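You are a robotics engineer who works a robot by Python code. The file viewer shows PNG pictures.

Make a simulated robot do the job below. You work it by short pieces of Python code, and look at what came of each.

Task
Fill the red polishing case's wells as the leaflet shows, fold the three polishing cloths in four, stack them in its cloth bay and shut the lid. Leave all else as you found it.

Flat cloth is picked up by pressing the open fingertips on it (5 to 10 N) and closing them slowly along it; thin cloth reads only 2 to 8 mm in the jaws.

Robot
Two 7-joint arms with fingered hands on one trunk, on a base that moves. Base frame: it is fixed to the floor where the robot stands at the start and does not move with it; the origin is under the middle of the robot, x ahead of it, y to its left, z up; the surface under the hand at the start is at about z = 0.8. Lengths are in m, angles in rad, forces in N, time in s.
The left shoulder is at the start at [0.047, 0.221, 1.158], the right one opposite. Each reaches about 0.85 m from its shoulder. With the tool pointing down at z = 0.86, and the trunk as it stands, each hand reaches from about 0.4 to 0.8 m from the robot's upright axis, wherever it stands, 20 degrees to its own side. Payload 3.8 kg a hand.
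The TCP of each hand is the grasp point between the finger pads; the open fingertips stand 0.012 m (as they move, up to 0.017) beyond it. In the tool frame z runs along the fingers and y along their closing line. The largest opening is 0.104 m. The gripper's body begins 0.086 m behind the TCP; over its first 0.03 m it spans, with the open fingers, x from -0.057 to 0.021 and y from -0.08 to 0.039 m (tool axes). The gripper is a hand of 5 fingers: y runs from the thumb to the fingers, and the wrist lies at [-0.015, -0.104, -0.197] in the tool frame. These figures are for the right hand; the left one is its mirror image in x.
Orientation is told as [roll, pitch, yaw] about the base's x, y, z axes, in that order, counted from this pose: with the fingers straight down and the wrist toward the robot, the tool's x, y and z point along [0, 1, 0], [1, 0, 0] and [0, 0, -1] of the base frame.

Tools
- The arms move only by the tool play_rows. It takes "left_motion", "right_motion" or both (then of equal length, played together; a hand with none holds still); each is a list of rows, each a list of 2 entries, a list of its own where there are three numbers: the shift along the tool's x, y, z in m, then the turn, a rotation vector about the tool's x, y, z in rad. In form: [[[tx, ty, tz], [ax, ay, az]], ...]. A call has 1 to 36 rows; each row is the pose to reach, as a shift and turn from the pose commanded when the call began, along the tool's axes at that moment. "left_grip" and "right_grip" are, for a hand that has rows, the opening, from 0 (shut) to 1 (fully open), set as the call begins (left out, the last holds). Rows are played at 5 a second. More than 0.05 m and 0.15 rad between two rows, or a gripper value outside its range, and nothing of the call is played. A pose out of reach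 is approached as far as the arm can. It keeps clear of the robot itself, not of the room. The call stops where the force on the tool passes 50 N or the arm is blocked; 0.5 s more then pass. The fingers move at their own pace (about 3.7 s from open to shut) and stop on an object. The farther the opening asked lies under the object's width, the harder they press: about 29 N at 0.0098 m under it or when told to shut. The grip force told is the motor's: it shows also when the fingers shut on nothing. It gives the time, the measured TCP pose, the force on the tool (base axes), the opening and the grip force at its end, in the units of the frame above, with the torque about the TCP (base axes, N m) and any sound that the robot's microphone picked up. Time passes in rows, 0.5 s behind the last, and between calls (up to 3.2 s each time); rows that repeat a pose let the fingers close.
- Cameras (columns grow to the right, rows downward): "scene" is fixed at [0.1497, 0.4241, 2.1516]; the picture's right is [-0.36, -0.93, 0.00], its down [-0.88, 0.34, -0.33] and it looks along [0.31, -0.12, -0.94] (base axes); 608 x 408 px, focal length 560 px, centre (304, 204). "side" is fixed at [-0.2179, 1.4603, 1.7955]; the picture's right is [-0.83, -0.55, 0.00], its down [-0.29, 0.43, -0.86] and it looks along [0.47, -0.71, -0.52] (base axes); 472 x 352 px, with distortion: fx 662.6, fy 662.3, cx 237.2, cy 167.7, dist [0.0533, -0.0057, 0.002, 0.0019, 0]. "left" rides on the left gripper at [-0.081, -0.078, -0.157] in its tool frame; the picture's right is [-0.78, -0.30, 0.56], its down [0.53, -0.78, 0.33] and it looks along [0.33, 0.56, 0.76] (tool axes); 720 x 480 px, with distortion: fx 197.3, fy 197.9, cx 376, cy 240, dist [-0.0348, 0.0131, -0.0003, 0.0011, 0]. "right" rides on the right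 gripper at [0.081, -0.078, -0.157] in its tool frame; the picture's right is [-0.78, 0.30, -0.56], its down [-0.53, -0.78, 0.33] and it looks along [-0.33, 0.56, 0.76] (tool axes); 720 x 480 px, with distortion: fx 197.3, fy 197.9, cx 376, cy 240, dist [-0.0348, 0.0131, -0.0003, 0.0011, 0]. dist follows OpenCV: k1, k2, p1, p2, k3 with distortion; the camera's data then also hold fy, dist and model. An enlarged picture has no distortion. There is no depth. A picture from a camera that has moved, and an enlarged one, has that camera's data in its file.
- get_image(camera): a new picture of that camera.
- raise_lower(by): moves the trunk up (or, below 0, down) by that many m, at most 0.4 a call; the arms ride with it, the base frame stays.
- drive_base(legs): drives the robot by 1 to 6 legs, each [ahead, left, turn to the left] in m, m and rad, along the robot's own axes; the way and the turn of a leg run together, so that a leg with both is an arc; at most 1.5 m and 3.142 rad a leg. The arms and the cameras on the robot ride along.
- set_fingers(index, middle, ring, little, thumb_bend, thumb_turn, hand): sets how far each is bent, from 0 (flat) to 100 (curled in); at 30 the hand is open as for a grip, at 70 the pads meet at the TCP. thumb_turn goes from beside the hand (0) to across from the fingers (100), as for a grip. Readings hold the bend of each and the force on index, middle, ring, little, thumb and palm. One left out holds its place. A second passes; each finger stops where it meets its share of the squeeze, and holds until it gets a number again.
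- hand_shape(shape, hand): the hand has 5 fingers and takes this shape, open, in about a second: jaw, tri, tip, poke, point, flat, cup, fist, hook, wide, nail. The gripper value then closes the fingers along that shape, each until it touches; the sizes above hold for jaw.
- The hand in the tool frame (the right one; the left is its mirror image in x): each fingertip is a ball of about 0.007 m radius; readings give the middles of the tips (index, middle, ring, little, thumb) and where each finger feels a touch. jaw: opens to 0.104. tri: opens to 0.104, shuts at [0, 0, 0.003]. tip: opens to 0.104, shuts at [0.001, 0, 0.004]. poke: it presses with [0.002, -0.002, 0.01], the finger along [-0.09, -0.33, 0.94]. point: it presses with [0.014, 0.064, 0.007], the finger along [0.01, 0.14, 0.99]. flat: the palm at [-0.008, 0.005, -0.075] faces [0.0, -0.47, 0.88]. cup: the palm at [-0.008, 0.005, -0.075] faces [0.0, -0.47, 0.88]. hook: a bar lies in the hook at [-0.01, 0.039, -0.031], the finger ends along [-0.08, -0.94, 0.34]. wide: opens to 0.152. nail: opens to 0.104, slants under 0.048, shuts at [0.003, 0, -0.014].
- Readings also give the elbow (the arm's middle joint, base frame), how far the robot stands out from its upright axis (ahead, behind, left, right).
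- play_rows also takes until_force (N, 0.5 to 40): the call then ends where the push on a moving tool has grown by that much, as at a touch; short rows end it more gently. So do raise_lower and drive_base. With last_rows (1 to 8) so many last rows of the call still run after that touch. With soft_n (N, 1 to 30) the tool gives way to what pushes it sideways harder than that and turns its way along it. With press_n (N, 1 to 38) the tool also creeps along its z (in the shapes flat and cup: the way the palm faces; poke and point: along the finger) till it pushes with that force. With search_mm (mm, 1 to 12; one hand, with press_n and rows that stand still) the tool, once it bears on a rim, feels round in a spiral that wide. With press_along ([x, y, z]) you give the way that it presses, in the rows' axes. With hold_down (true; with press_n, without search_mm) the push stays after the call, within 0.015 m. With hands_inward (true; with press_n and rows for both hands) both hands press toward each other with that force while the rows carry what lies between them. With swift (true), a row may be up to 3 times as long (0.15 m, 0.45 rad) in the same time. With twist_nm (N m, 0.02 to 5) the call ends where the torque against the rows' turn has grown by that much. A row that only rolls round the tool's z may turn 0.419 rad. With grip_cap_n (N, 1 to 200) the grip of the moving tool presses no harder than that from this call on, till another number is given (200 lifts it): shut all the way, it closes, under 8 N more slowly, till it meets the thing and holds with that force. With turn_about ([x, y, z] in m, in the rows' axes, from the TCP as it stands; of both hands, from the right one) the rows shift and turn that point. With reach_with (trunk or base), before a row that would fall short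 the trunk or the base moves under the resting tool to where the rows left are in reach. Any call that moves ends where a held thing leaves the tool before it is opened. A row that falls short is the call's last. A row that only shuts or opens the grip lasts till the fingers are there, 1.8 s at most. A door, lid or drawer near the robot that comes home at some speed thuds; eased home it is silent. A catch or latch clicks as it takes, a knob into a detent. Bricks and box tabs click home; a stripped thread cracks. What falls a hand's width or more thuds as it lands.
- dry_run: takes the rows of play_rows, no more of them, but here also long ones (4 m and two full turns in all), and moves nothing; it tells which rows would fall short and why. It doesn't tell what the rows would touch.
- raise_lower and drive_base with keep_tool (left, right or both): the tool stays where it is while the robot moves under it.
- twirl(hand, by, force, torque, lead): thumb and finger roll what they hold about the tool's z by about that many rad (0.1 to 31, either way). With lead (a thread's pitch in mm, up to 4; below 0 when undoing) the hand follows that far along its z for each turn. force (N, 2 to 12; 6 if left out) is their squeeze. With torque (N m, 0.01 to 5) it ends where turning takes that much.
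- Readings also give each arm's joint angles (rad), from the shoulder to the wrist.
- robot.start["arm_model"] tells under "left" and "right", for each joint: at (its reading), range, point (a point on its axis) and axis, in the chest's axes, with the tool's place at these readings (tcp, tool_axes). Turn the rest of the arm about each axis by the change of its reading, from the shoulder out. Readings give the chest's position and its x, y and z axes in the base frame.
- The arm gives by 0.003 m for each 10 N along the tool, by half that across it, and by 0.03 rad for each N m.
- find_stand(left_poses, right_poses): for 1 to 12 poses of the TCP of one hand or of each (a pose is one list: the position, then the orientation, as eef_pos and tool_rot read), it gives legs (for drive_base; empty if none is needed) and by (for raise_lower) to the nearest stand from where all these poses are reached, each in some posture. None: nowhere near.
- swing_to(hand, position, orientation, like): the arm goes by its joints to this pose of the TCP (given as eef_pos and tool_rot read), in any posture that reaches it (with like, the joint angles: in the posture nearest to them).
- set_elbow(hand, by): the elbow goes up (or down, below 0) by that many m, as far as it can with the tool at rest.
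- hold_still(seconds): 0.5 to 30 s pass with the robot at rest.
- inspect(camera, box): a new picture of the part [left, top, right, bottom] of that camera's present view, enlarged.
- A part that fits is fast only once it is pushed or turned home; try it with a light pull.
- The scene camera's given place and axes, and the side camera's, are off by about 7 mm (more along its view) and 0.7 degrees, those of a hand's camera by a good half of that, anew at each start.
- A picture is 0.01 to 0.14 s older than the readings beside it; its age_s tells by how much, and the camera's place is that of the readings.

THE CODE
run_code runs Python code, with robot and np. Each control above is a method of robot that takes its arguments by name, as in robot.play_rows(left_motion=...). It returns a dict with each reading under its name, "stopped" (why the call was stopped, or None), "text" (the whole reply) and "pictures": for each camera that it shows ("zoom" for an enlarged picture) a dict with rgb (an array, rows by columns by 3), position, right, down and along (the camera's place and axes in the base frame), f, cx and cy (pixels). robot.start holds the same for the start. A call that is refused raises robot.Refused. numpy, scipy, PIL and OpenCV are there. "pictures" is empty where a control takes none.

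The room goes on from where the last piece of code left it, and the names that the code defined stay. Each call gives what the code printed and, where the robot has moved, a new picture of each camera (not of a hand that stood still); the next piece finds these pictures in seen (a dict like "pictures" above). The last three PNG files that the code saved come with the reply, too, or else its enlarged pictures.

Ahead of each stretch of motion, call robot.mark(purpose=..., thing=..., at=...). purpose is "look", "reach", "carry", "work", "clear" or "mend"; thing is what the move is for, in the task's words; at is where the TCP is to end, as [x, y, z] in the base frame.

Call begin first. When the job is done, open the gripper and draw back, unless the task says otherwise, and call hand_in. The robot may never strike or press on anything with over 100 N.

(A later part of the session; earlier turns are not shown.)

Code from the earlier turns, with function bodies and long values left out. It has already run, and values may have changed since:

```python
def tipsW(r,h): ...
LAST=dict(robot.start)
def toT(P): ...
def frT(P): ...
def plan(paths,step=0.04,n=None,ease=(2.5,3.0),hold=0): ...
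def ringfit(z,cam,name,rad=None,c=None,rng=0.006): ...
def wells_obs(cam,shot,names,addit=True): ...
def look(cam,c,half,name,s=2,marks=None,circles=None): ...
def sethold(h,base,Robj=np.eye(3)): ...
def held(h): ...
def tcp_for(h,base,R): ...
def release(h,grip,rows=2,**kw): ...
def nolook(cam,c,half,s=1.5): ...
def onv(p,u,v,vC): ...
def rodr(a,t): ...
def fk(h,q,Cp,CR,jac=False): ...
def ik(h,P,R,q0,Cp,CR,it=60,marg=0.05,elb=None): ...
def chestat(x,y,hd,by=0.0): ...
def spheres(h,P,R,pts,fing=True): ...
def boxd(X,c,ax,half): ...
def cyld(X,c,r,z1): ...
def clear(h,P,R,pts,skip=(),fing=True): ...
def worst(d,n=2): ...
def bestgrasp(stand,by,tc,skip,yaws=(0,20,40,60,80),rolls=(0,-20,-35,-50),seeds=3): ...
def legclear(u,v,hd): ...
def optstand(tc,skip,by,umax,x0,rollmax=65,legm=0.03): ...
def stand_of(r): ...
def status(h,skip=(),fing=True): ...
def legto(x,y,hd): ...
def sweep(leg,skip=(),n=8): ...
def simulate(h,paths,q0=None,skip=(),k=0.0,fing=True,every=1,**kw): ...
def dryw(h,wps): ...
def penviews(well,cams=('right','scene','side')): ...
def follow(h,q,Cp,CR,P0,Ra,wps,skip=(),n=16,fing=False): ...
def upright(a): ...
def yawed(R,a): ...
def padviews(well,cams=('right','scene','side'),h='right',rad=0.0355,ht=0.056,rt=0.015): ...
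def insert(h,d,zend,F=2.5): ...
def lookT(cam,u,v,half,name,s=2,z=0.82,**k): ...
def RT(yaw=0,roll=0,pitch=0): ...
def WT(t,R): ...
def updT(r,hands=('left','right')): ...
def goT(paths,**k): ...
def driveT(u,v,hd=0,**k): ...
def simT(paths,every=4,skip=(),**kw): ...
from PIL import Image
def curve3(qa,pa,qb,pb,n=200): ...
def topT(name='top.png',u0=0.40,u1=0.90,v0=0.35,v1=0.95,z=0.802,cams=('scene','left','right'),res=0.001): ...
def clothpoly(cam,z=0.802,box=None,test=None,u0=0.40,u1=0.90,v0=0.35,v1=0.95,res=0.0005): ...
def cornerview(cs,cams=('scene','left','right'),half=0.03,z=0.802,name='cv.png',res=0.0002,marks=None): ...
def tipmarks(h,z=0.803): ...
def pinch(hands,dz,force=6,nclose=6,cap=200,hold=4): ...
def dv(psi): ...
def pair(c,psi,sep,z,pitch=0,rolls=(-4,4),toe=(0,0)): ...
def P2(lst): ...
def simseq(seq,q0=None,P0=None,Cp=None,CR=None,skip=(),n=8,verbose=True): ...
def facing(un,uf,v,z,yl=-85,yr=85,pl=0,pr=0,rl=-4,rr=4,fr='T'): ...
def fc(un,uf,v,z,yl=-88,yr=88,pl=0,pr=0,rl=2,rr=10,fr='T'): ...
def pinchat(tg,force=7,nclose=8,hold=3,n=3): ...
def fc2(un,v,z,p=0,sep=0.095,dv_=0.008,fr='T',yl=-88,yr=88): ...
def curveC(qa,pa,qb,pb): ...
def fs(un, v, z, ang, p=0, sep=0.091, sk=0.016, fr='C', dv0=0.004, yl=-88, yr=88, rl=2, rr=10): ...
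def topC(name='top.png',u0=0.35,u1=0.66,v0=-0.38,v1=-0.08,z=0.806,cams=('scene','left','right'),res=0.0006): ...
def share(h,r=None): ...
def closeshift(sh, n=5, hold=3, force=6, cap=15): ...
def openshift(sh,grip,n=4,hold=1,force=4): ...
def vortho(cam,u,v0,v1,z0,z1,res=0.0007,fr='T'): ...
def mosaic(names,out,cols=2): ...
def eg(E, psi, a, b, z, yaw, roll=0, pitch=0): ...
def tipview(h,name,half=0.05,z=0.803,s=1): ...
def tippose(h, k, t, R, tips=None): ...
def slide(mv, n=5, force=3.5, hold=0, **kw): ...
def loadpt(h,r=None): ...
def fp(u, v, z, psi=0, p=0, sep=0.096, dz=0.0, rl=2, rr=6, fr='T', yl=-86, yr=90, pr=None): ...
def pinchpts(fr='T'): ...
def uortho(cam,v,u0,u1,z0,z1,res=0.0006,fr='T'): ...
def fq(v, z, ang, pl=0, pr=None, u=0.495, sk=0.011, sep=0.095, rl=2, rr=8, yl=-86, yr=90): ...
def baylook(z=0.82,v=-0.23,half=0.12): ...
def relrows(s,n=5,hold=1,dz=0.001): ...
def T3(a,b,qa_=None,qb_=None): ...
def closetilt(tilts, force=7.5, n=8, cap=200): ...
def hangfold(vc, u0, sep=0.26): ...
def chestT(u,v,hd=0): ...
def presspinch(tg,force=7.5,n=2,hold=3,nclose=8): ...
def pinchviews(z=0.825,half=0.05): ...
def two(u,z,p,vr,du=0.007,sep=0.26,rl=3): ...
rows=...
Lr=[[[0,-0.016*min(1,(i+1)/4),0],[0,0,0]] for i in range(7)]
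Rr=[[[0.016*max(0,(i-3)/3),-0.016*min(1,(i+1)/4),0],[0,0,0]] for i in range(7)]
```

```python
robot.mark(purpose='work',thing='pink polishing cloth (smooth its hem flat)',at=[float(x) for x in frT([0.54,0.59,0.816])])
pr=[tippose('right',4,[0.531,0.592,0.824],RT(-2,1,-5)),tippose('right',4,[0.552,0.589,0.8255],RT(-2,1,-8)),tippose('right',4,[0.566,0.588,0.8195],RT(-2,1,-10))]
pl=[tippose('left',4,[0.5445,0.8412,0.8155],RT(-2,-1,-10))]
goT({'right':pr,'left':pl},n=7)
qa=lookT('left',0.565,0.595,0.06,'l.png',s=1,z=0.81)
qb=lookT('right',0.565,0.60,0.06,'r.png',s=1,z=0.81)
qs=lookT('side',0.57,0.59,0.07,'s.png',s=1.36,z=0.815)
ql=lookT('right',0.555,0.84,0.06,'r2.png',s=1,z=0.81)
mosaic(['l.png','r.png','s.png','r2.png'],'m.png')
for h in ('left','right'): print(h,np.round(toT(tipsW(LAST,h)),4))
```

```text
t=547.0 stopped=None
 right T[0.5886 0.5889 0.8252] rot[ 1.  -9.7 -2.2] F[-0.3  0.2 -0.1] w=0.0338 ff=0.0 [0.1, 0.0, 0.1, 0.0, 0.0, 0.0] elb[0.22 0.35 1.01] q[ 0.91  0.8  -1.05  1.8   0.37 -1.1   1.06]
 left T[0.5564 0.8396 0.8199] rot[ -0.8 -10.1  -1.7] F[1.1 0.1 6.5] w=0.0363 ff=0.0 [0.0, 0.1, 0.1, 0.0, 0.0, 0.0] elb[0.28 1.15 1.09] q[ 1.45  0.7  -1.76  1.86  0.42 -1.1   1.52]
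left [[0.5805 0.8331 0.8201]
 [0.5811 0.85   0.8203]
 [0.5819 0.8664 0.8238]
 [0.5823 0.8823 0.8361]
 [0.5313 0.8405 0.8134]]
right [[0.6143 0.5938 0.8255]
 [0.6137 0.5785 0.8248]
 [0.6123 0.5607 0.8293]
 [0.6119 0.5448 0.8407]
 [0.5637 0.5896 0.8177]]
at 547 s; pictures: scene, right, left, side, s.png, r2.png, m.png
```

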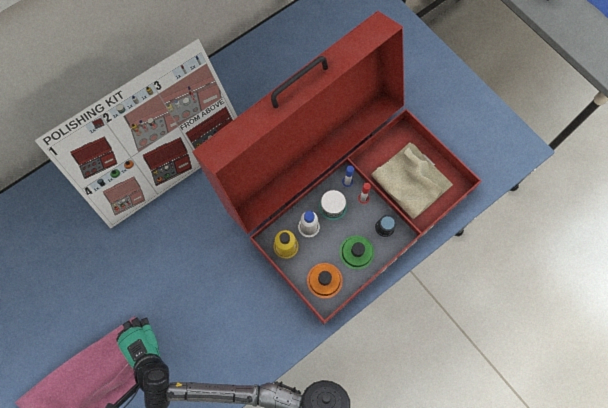

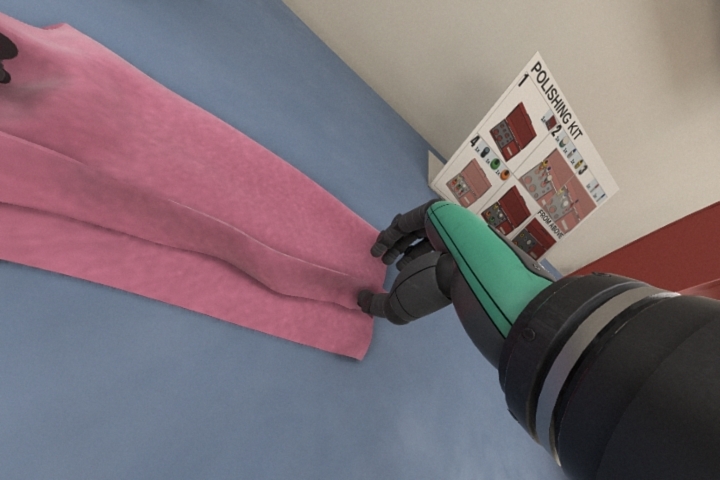

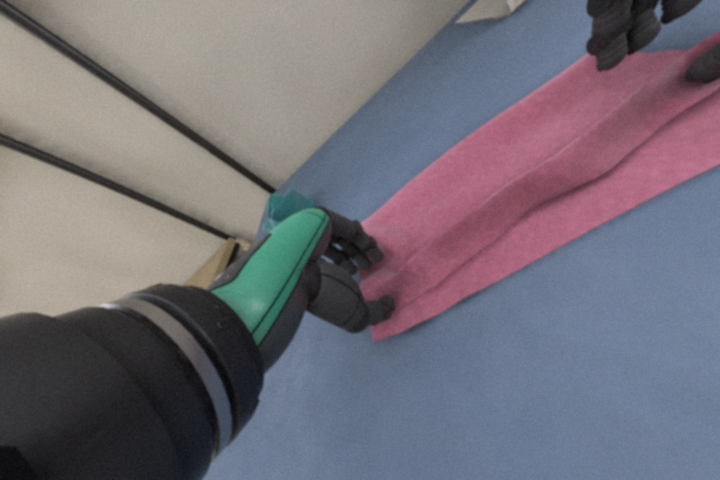

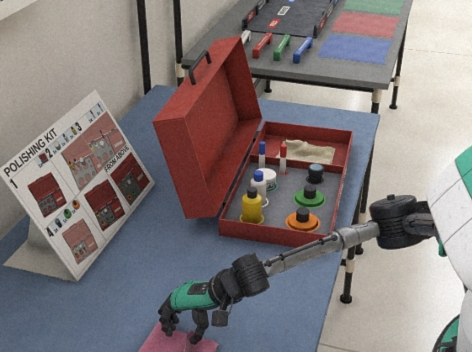

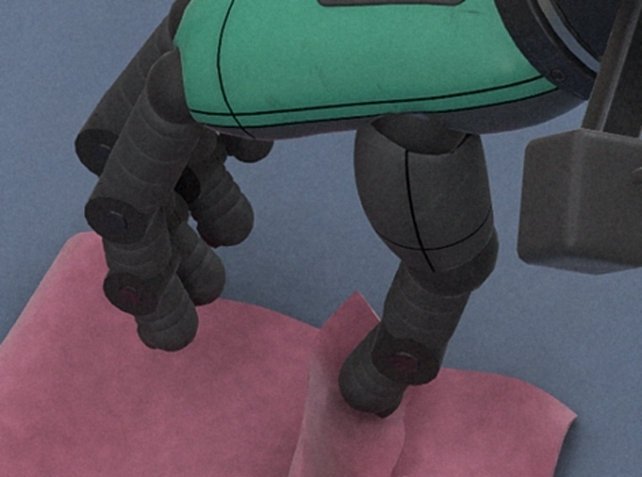

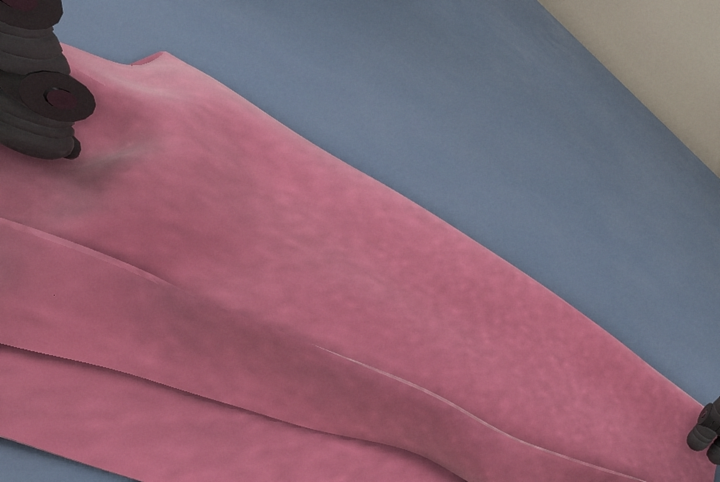

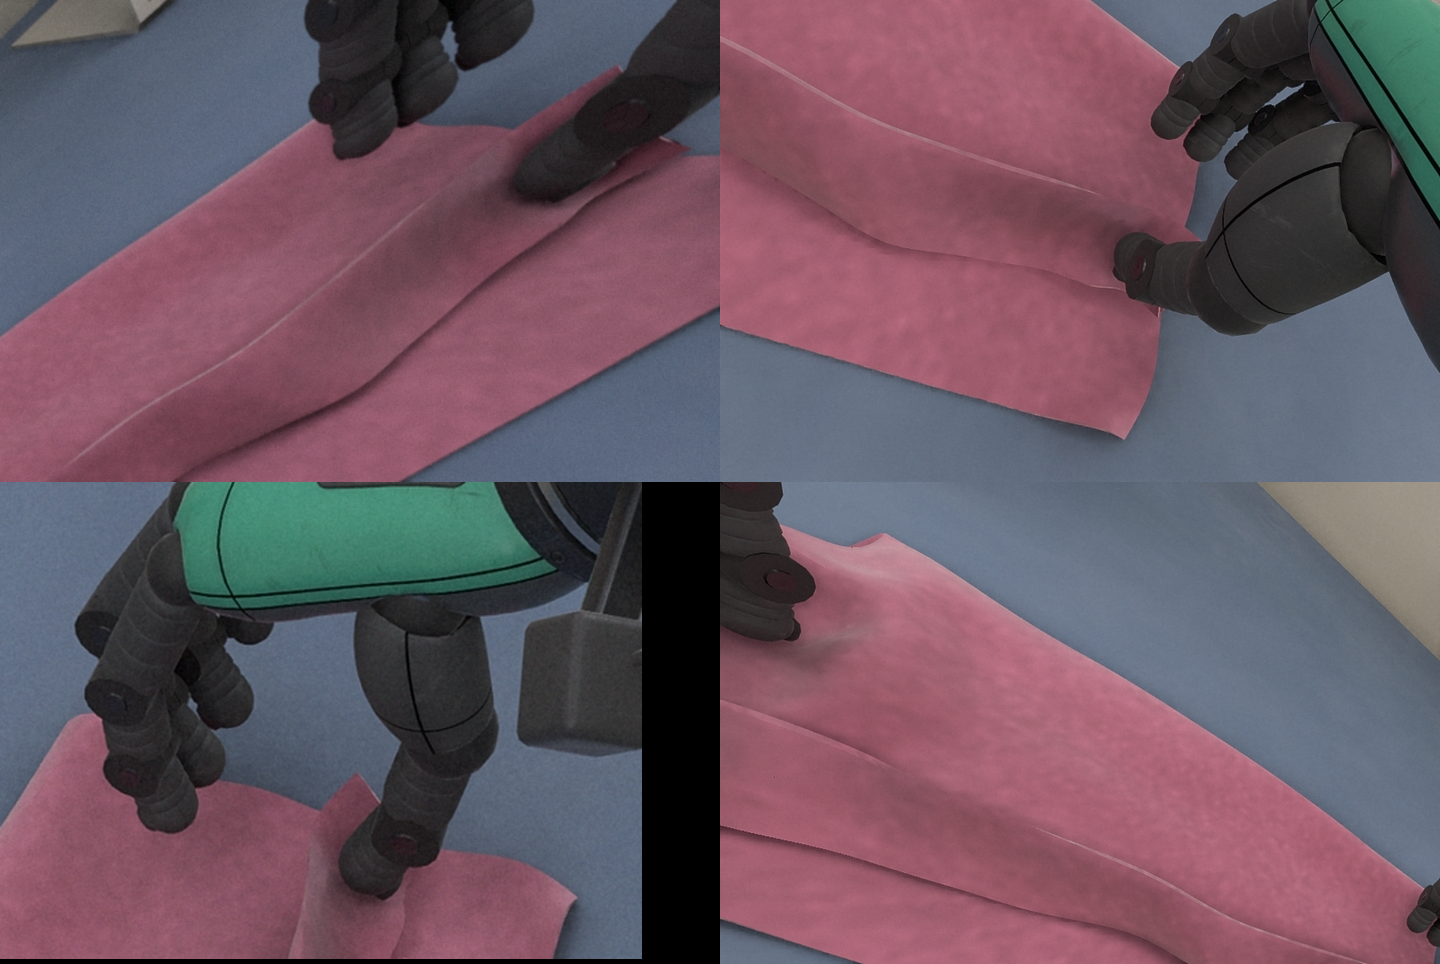

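```python
lookT('left',0.535,0.84,0.05,'l.png',s=1,z=0.81)
lookT('right',0.535,0.84,0.05,'r.png',s=1,z=0.81)
mosaic(['l.png','r.png'],'m.png')
topT('top.png',0.46,0.70,0.52,0.92,z=0.805,res=0.0008)
```

```text
at 547 s; pictures: r.png, m.png, top.png
```

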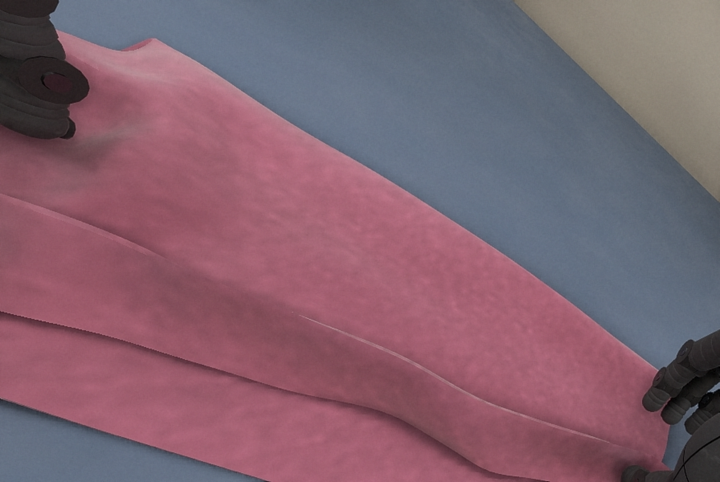

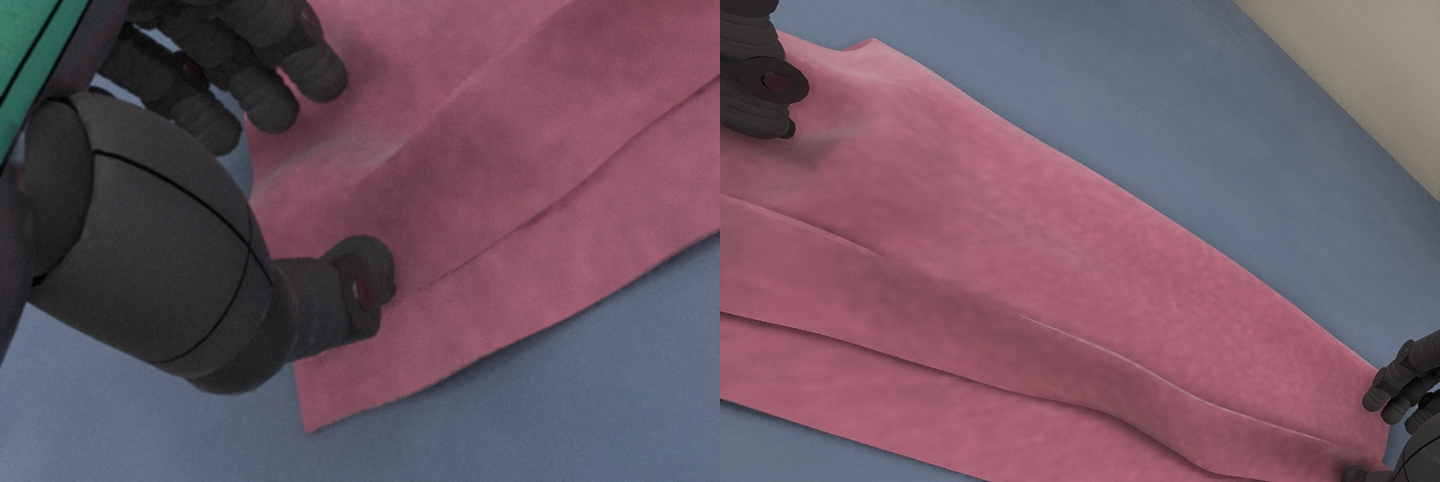

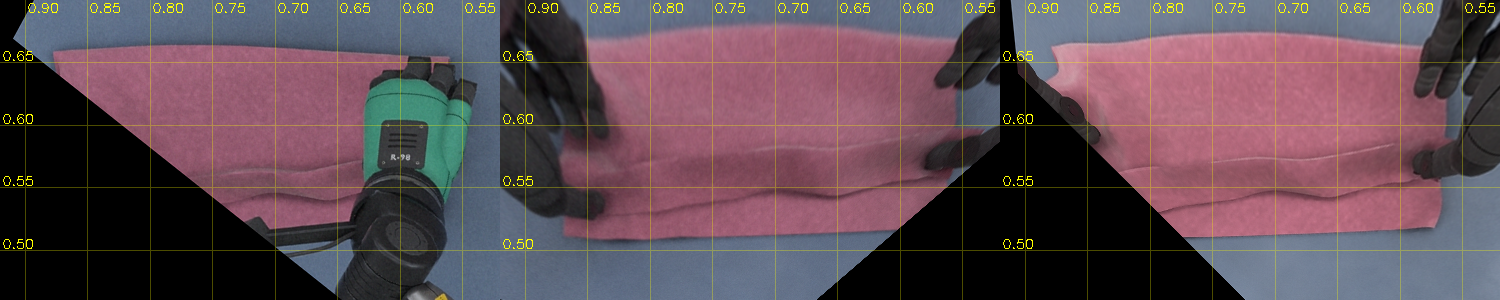

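```python
tp=LAST['right_fingertips'][4]
pr=[tippose('right',4,[0.556,0.5893,0.8168],RT(-2,1,-10),tp),tippose('right',4,[0.541,0.5893,0.8158],RT(-2,1,-10),tp),tippose('right',4,[0.528,0.5893,0.8150],RT(-2,1,-10),tp)]
goT({'right':pr},n=7)
qa=lookT('left',0.55,0.595,0.06,'l.png',s=1,z=0.81)
qb=lookT('right',0.55,0.60,0.06,'r.png',s=1,z=0.81)
qs=lookT('side',0.57,0.59,0.07,'s.png',s=1.36,z=0.815)
mosaic(['l.png','r.png','s.png'],'m.png')
topT('top.png',0.46,0.70,0.52,0.92,z=0.805,res=0.0008)
for h in ('left','right'): print(h,np.round(toT(tipsW(LAST,h)),4))
```

```text
t=549.4 stopped=None
 right T[0.5541 0.5888 0.8224] rot[  1.1 -10.4  -2.2] F[-0.1  0.2 -0.2] w=0.0338 ff=0.1 [0.0, 0.0, 0.1, 0.0, 0.1, 0.0] elb[0.2  0.33 1.01] q[ 0.84  0.88 -1.04  1.94  0.31 -1.12  1.13]
left [[0.5801 0.8333 0.8204]
 [0.5807 0.8502 0.8206]
 [0.5816 0.8666 0.8241]
 [0.582  0.8825 0.8363]
 [0.5311 0.8407 0.8127]]
right [[0.5798 0.5937 0.823 ]
 [0.5793 0.5784 0.8223]
 [0.5779 0.5605 0.8267]
 [0.5773 0.5446 0.8381]
 [0.5293 0.5894 0.8146]]
at 549 s; pictures: scene, right, side, s.png, m.png, top.png
```

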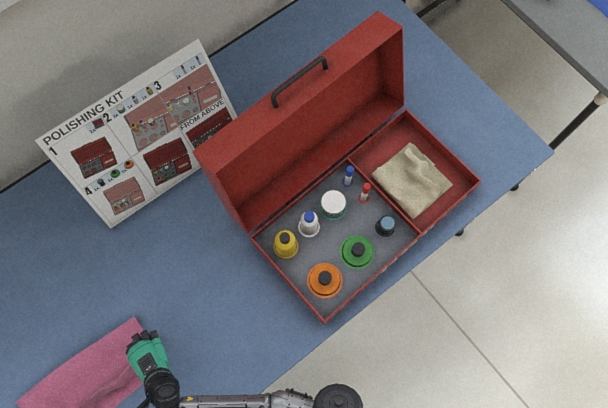

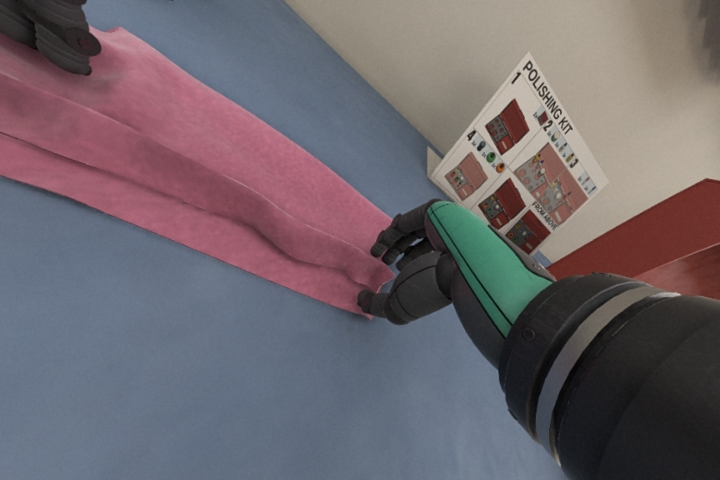

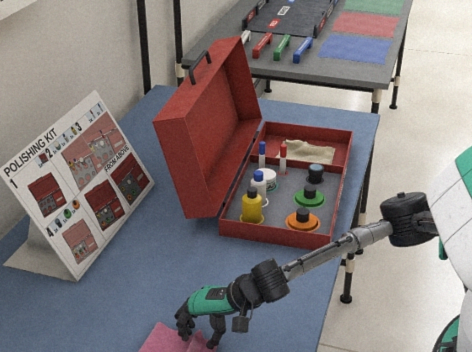

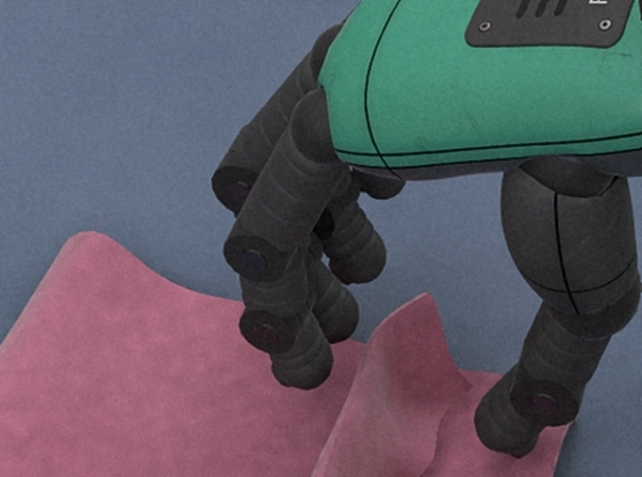

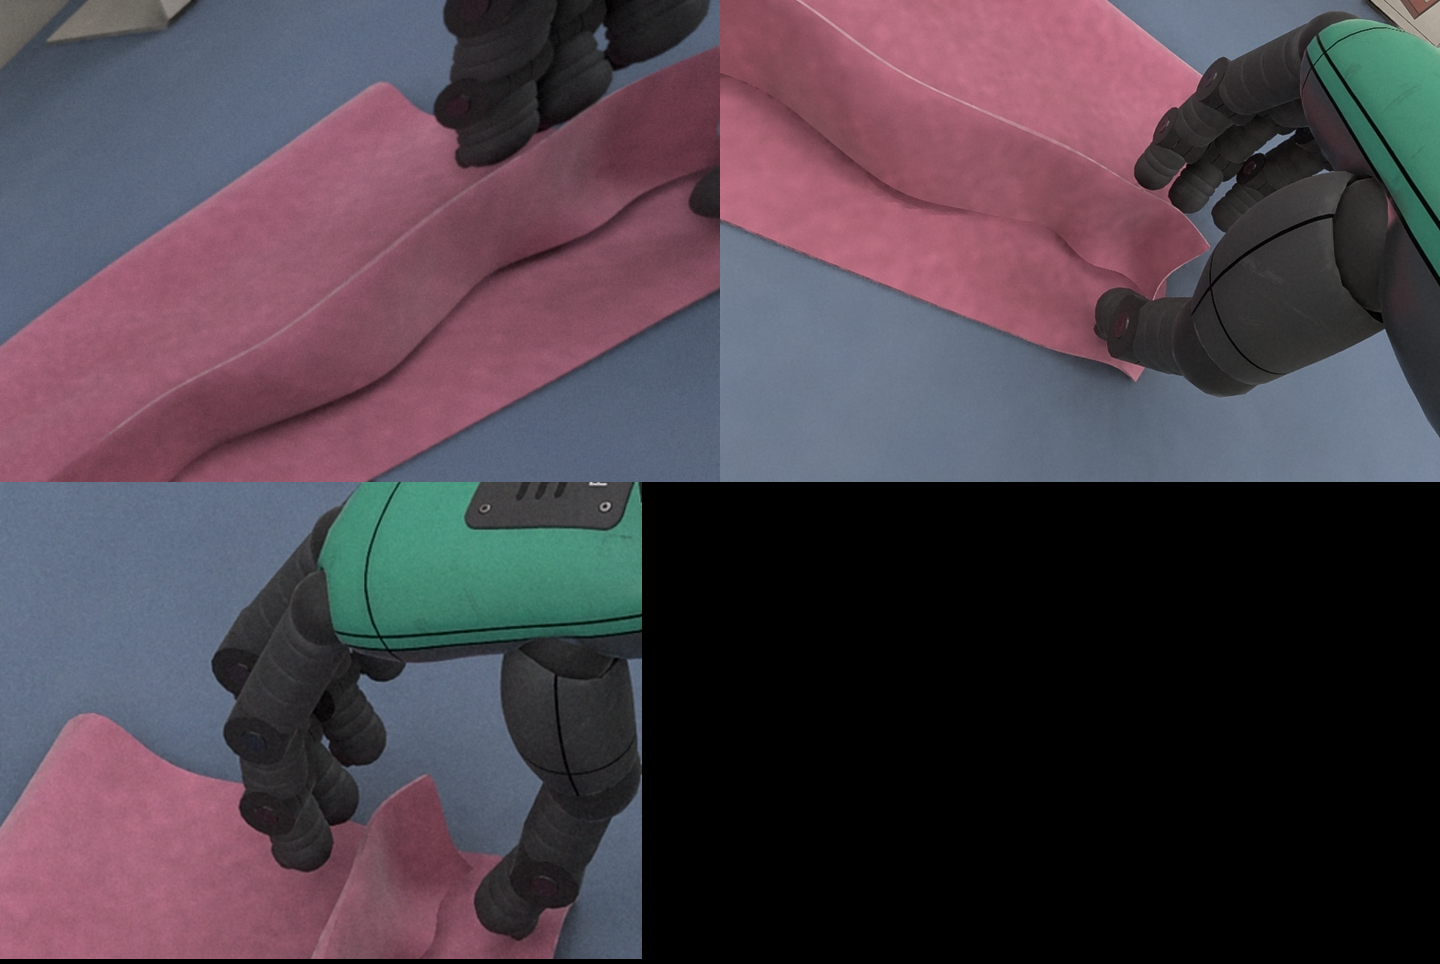

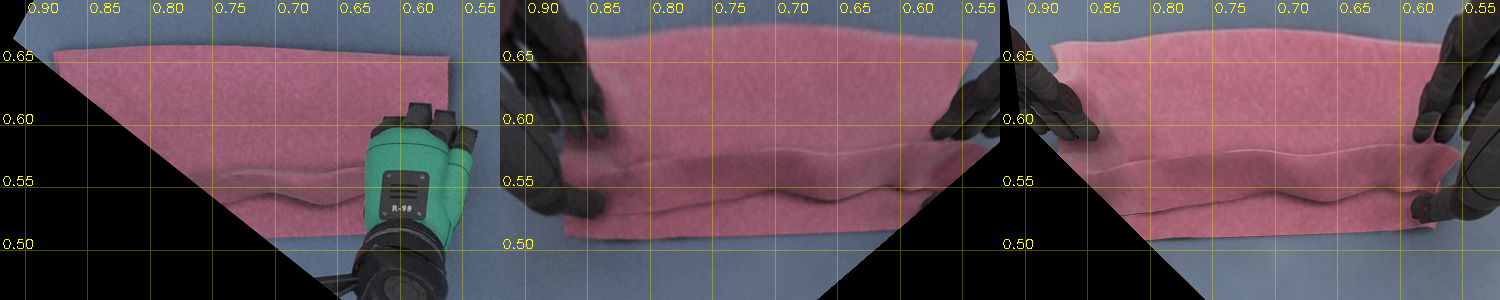

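```python
hl=WT([0.528,0.835,0.885],RT(-88,2,0)); hr=WT([0.57,0.625,0.895],RT(88,5,0))
up_l=WT([0.556,0.84,0.85],RT(-8,0,-8)); up_r=WT([0.556,0.59,0.86],RT(4,2,-8))
simT({'left':[up_l,hl],'right':[up_r,hr]},step=0.04)
print(robot.dry_run(**plan({'left':[up_l,hl],'right':[up_r,hr]},0.04)[0])['text'])
q,cur=simseq([('up',(up_l,up_r)),('hover',(hl,hr))])
for f in (0.25,0.5,0.75,1.0):
    bu,bv=0.006+0.084*f,0.759+0.2*f
    Cp,CR=chestT(bu,bv)
    hr2=WT([0.57+0.084*f,0.625+0.2*f,0.895],RT(88,5,0))
    q['left'],e=ik('left',hl[0],hl[1],q['left'],Cp,CR,60,marg=0.0)
    q,cur=simseq([('f%.2f'%f,(hl,hr2))],q0=q,P0={'left':hl,'right':hr2},Cp=Cp,CR=CR,n=2)
gl=WT([0.53,0.835,0.816],RT(-88,2,0)); gr=WT([0.635,0.835,0.818],RT(88,4,0))
q,cur=simseq([('grip',(gl,gr))],q0=q,P0=cur,Cp=Cp,CR=CR)
q,cur=simseq([('lift',fp(0.56,0.82,0.98,0,-5,0.10)),('hang',fp(0.09+0.463,0.959-0.04,1.21,0,-22,0.10,rr=10))],q0=q,P0=cur,Cp=Cp,CR=CR)
```

```text
sim rows 17 err 0.000 room (0.076, 'left', 0, 'table', 'hand') hands (0.037, 0, 'cam', 'cam') {'left': array([ 1.63,  0.73, -1.69,  1.53,  2.02, -0.94, -0.94]), 'right': array([ 1.29,  0.58, -1.05,  1.15,  1.75, -1.44, -1.06])}
every row is in reach
left fingertips at the last pose, as now bent (base frame): [[0.272, 0.926, 0.878], [0.288, 0.931, 0.878], [0.304, 0.936, 0.883], [0.319, 0.939, 0.896], [0.262, 0.975, 0.879]]
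right fingertips at the last pose, as now bent (base frame): [[0.357, 0.783, 0.891], [0.373, 0.787, 0.89], [0.389, 0.791, 0.892], [0.405, 0.798, 0.903], [0.376, 0.735, 0.892]]
up       err 0.000 (0.074, 'left', 'table', 'hand') (0.036, 'cam', 'cam') [ 1.53  0.74 -1.74  1.89  0.57 -1.04  1.35] [ 0.92  0.92 -1.01  1.96  0.53 -1.11  0.96]
hover    err 0.000 (0.105, 'left', 'table', 'hand') (0.089, 'fing', 'fing') [ 1.67  0.72 -1.73  1.52  2.05 -0.92 -0.95] [ 1.31  0.59 -1.08  1.15  1.77 -1.42 -1.06]
f0.25    err 0.000 (0.136, 'left', 'table', 'hand') (0.056, 'fing', 'fing') [ 1.69  0.65 -1.77  1.59  1.99 -0.84 -0.81] [ 1.31  0.58 -1.08  1.14  1.77 -1.42 -1.07]
f0.50    err 0.000 (0.136, 'left', 'table', 'hand') (0.029, 'fing', 'fing') [ 1.71  0.55 -1.8   1.63  1.92 -0.77 -0.65] [ 1.31  0.58 -1.08  1.14  1.77 -1.42 -1.07]
f0.75    err 0.000 (0.136, 'left', 'table', 'hand') (0.031, 'fing', 'fing') [ 1.74  0.43 -1.83  1.63  1.86 -0.72 -0.5 ] [ 1.31  0.58 -1.08  1.14  1.77 -1.42 -1.07]
f1.00    err 0.000 (0.136, 'left', 'table', 'hand') (0.053, 'hand', 'cam') [ 1.76  0.29 -1.86  1.61  1.8  -0.67 -0.35] [ 1.31  0.58 -1.08  1.14  1.77 -1.42 -1.07]
grip     err 0.000 (0.067, 'left', 'table', 'hand') (0.033, 'fing', 'thumb') [ 1.64  0.25 -1.92  1.52  1.75 -0.58 -0.4 ] [ 1.17  0.6  -1.12  1.19  1.73 -1.27 -1.12]
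lift     err 0.000 (0.09, 'left', 'table', 'hand') (0.031, 'hand', 'hand') [ 1.9   0.37 -1.75  1.74  1.86 -0.71 -0.23] [ 1.34  0.73 -0.99  1.39  1.9  -1.5  -0.92]
hang     err 0.000 (0.237, 'right', 'table', 'elbow') (0.031, 'fing', 'fing') [ 2.01  0.77 -1.36  1.82  2.27 -0.95 -0.44] [ 1.66  0.48 -0.85  1.19  2.1  -1.55 -0.59]
at 549 s; pictures: scene, side
```

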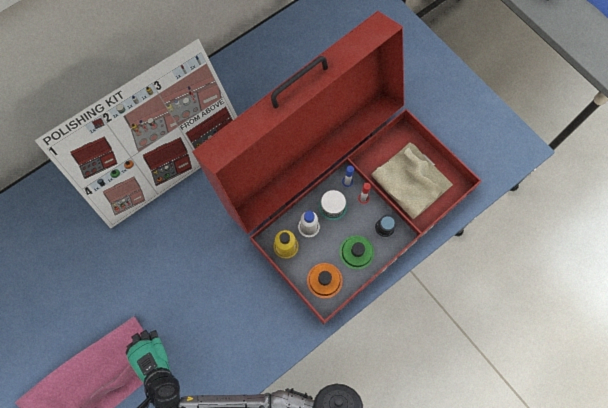

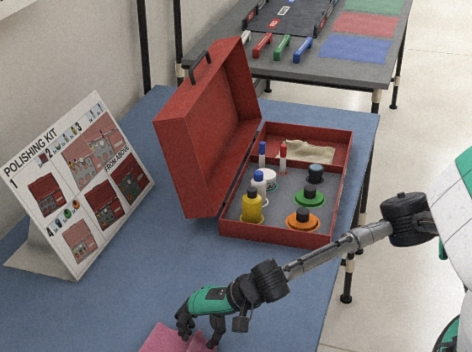

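```python
print('leg clear',legclear(0.09,0.959,0))
robot.mark(purpose='reach',thing='pink polishing cloth (left end of the folded strip)',at=[float(x) for x in frT([0.53,0.835,0.816])])
goT({'left':[up_l,hl],'right':[up_r,hr]},step=0.045,left_grip=0.45,right_grip=0.45)
driveT(0.09,0.955,keep_tool='left')
topT('top.png',0.47,0.70,0.74,0.94,z=0.805,res=0.0005)
```

```text
leg clear 1.1831115792669626
t=552.8 stopped=None
 left T[0.5283 0.8356 0.8817] rot[  2.   -0.3 -88. ] F[-0.1  0.2  0.2] w=0.0467 ff=0.1 [0.0, 0.1, 0.1, 0.0, 0.0, 0.1] elb[0.29 1.15 1.13] q[ 1.63  0.73 -1.68  1.53  2.02 -0.93 -0.94]
 right T[0.5701 0.6254 0.8946] rot[ 5.   0.1 88.3] F[-0.1  0.  -0.1] w=0.0450 ff=0.0 [0.0, 0.1, 0.0, 0.0, 0.0, 0.0] elb[0.29 0.4  1.07] q[ 1.29  0.58 -1.04  1.15  1.74 -1.44 -1.06]
t=557.7 stopped=None
 left T[0.5302 0.8331 0.8817] rot[  2.2  -0.1 -88. ] F[-0.5  0.1  0.3] w=0.0467 ff=0.0 [0.0, 0.0, 0.1, 0.0, 0.1, 0.1] elb[0.42 1.24 1.15] q[ 1.71  0.32 -1.8   1.63  1.74 -0.71 -0.33]
 right T[0.6564 0.819  0.8945] rot[ 5.   0.1 88.3] F[-0.2  0.2 -0.3] w=0.0450 ff=0.0 [0.1, 0.1, 0.0, 0.1, 0.0, 0.1] elb[0.38 0.59 1.07] q[ 1.29  0.58 -1.04  1.15  1.74 -1.44 -1.06]
base [0.0888 0.9542] 0.1084802792807892
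at 558 s; pictures: scene, right, left, side, top.png
```

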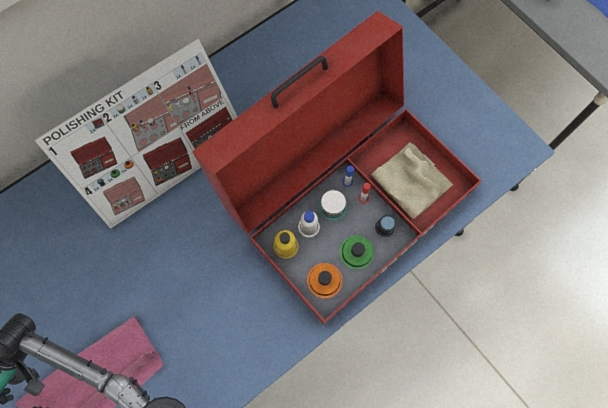

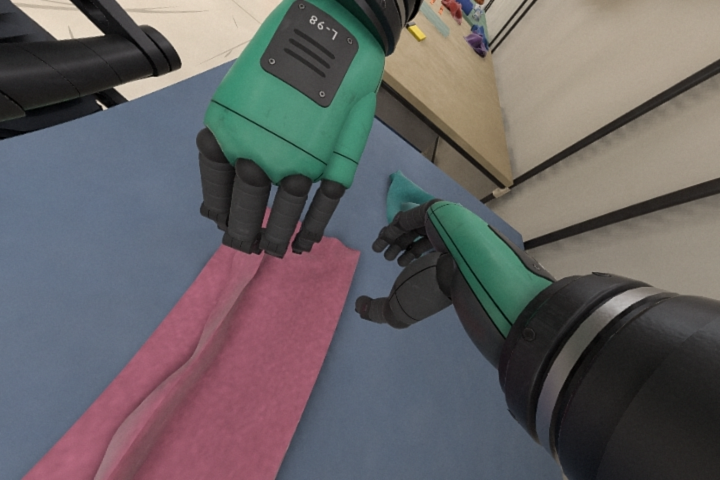

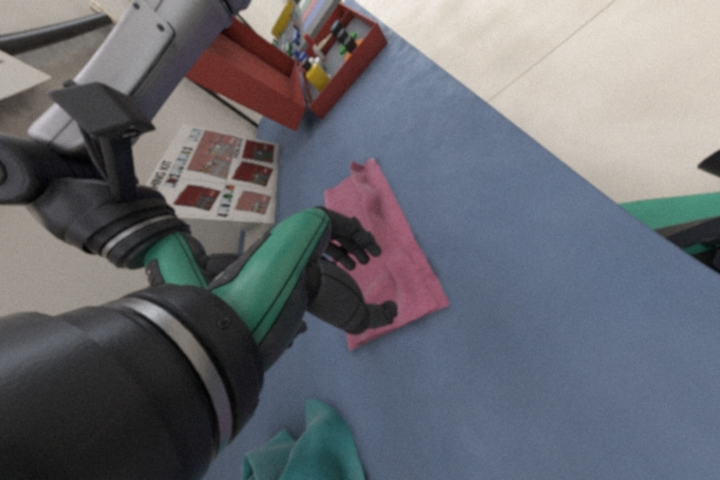

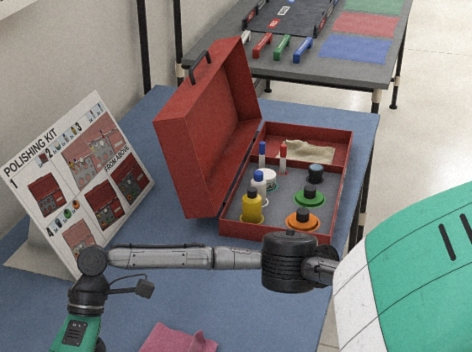

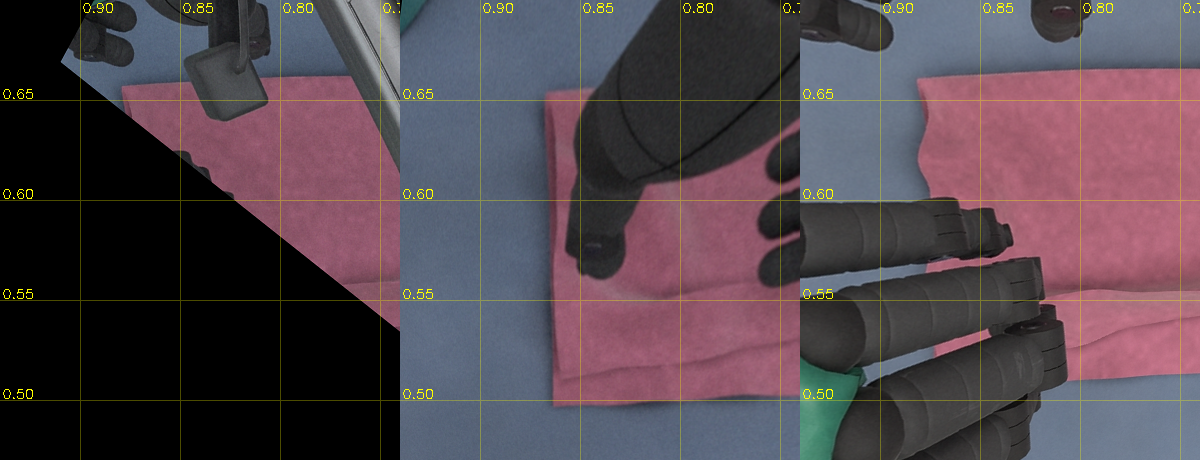

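```python
qa=lookT('left',0.58,0.86,0.085,'l.png',s=1.0,z=0.805)
qb=lookT('right',0.60,0.86,0.07,'r.png',s=1.0,z=0.805)
mosaic(['l.png','r.png'],'m.png')
for h in ('left','right'): print(h,LAST[h+'_fingertips'],np.round(toT(tipsW(LAST,h)),4))
```

```text
left [[-0.0056, 0.0296, 0.0042], [0.0105, 0.0293, 0.0037], [0.0276, 0.0304, -0.0006], [0.043, 0.0331, -0.0122], [-0.0004, -0.0321, 0.0033]] [[0.5258 0.8033 0.8773]
 [0.5419 0.8041 0.8785]
 [0.5588 0.8037 0.8834]
 [0.5739 0.8015 0.8956]
 [0.5288 0.8651 0.8783]]
right [[0.0057, 0.0297, 0.0042], [-0.0109, 0.0304, 0.004], [-0.0269, 0.0311, -0.0001], [-0.0431, 0.0329, -0.0127], [0.0004, -0.0319, 0.0033]] [[0.6512 0.8489 0.8908]
 [0.6678 0.8491 0.8895]
 [0.6841 0.8494 0.8922]
 [0.7014 0.8507 0.9033]
 [0.6548 0.7872 0.8913]]
at 558 s; pictures: l.png, r.png, m.png
```

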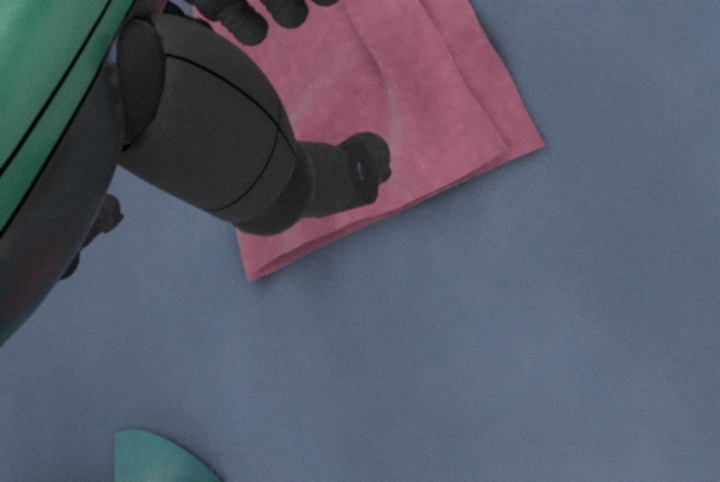

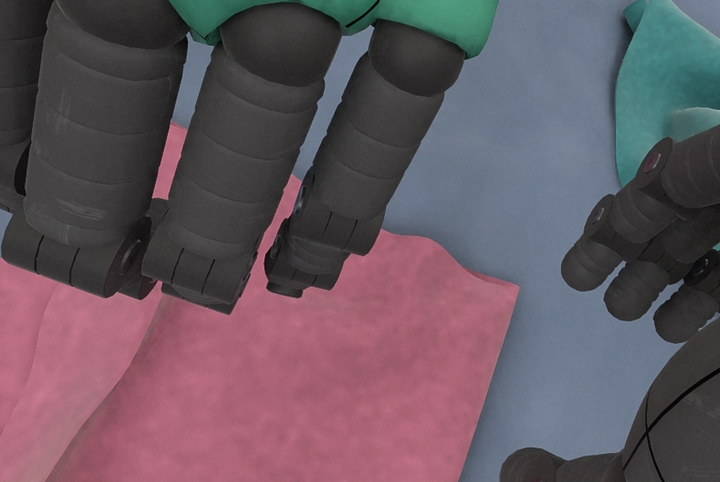

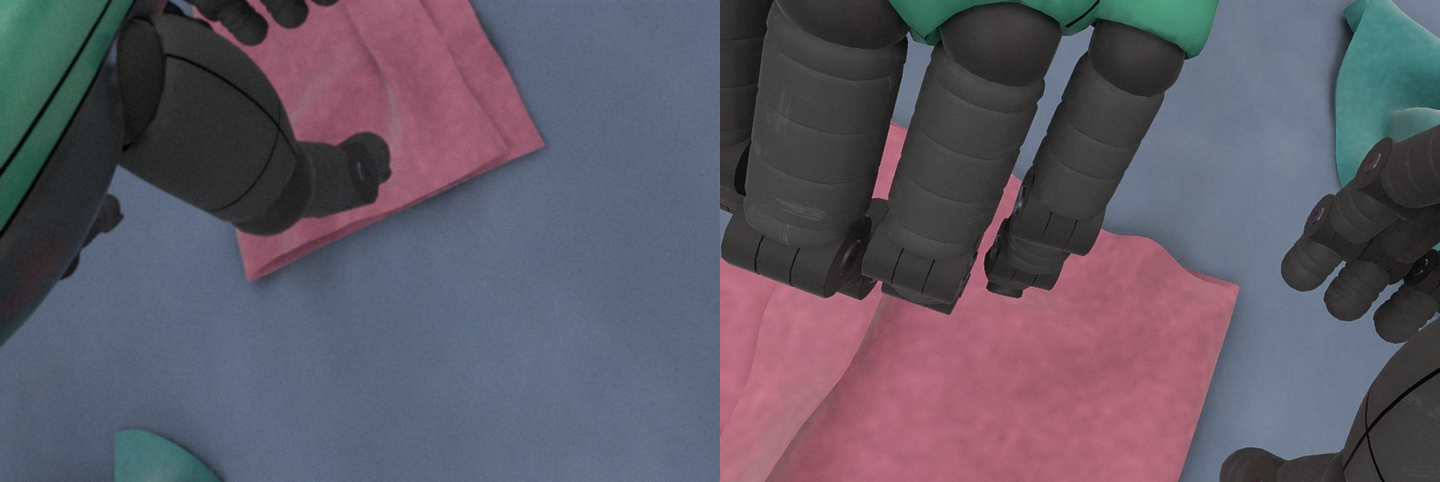

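```python
gl=WT([0.530,0.827,0.828],RT(-88,1.5,-0.8)); gr=WT([0.635,0.836,0.832],RT(88,2.5,-0.8))
simT({'left':[gl],'right':[gr]},step=0.03)
goT({'left':[gl],'right':[gr]},step=0.03)
tipview('left','l.png',half=0.055,z=0.805); tipview('right','r.png',half=0.055,z=0.805)
mosaic(['l.png','r.png'],'m.png')
topT('top.png',0.47,0.70,0.74,0.94,z=0.805,res=0.0005,cams=('left','right'))
for h in ('left','right'): print(h,np.round(toT(tipsW(LAST,h)),4))
```

```text
sim rows 4 err 0.000 room (0.078, 'left', 3, 'table', 'hand') hands (0.029, 3, 'hand', 'cam') {'left': array([ 1.61,  0.28, -1.84,  1.55,  1.7 , -0.63, -0.38]), 'right': array([ 1.15,  0.62, -1.06,  1.27,  1.69, -1.28, -1.07])}
t=559.0 stopped=None
 left T[0.5301 0.8277 0.8274] rot[  1.3  -0.9 -87.8] F[-0.2  0.3  0.3] w=0.0467 ff=0.1 [0.0, 0.1, 0.1, 0.0, 0.1, 0.0] elb[0.42 1.23 1.12] q[ 1.6   0.28 -1.83  1.55  1.69 -0.64 -0.38]
 right T[0.6348 0.8367 0.8324] rot[ 2.6 -0.7 87.8] F[-0.2  0.2 -0.1] w=0.0450 ff=0.0 [0.0, 0.1, 0.0, 0.0, 0.0, 0.1] elb[0.36 0.58 1.03] q[ 1.14  0.62 -1.04  1.28  1.68 -1.28 -1.06]
left [[0.5257 0.7978 0.8235]
 [0.5418 0.7987 0.8244]
 [0.5588 0.7984 0.8291]
 [0.574  0.7964 0.8411]
 [0.5285 0.8597 0.8236]]
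right [[0.6301 0.8666 0.8288]
 [0.6467 0.8667 0.8283]
 [0.6629 0.8667 0.8317]
 [0.6797 0.8677 0.8435]
 [0.633  0.8049 0.8287]]
at 559 s; pictures: scene, right, left, side, r.png, m.png, top.png
```

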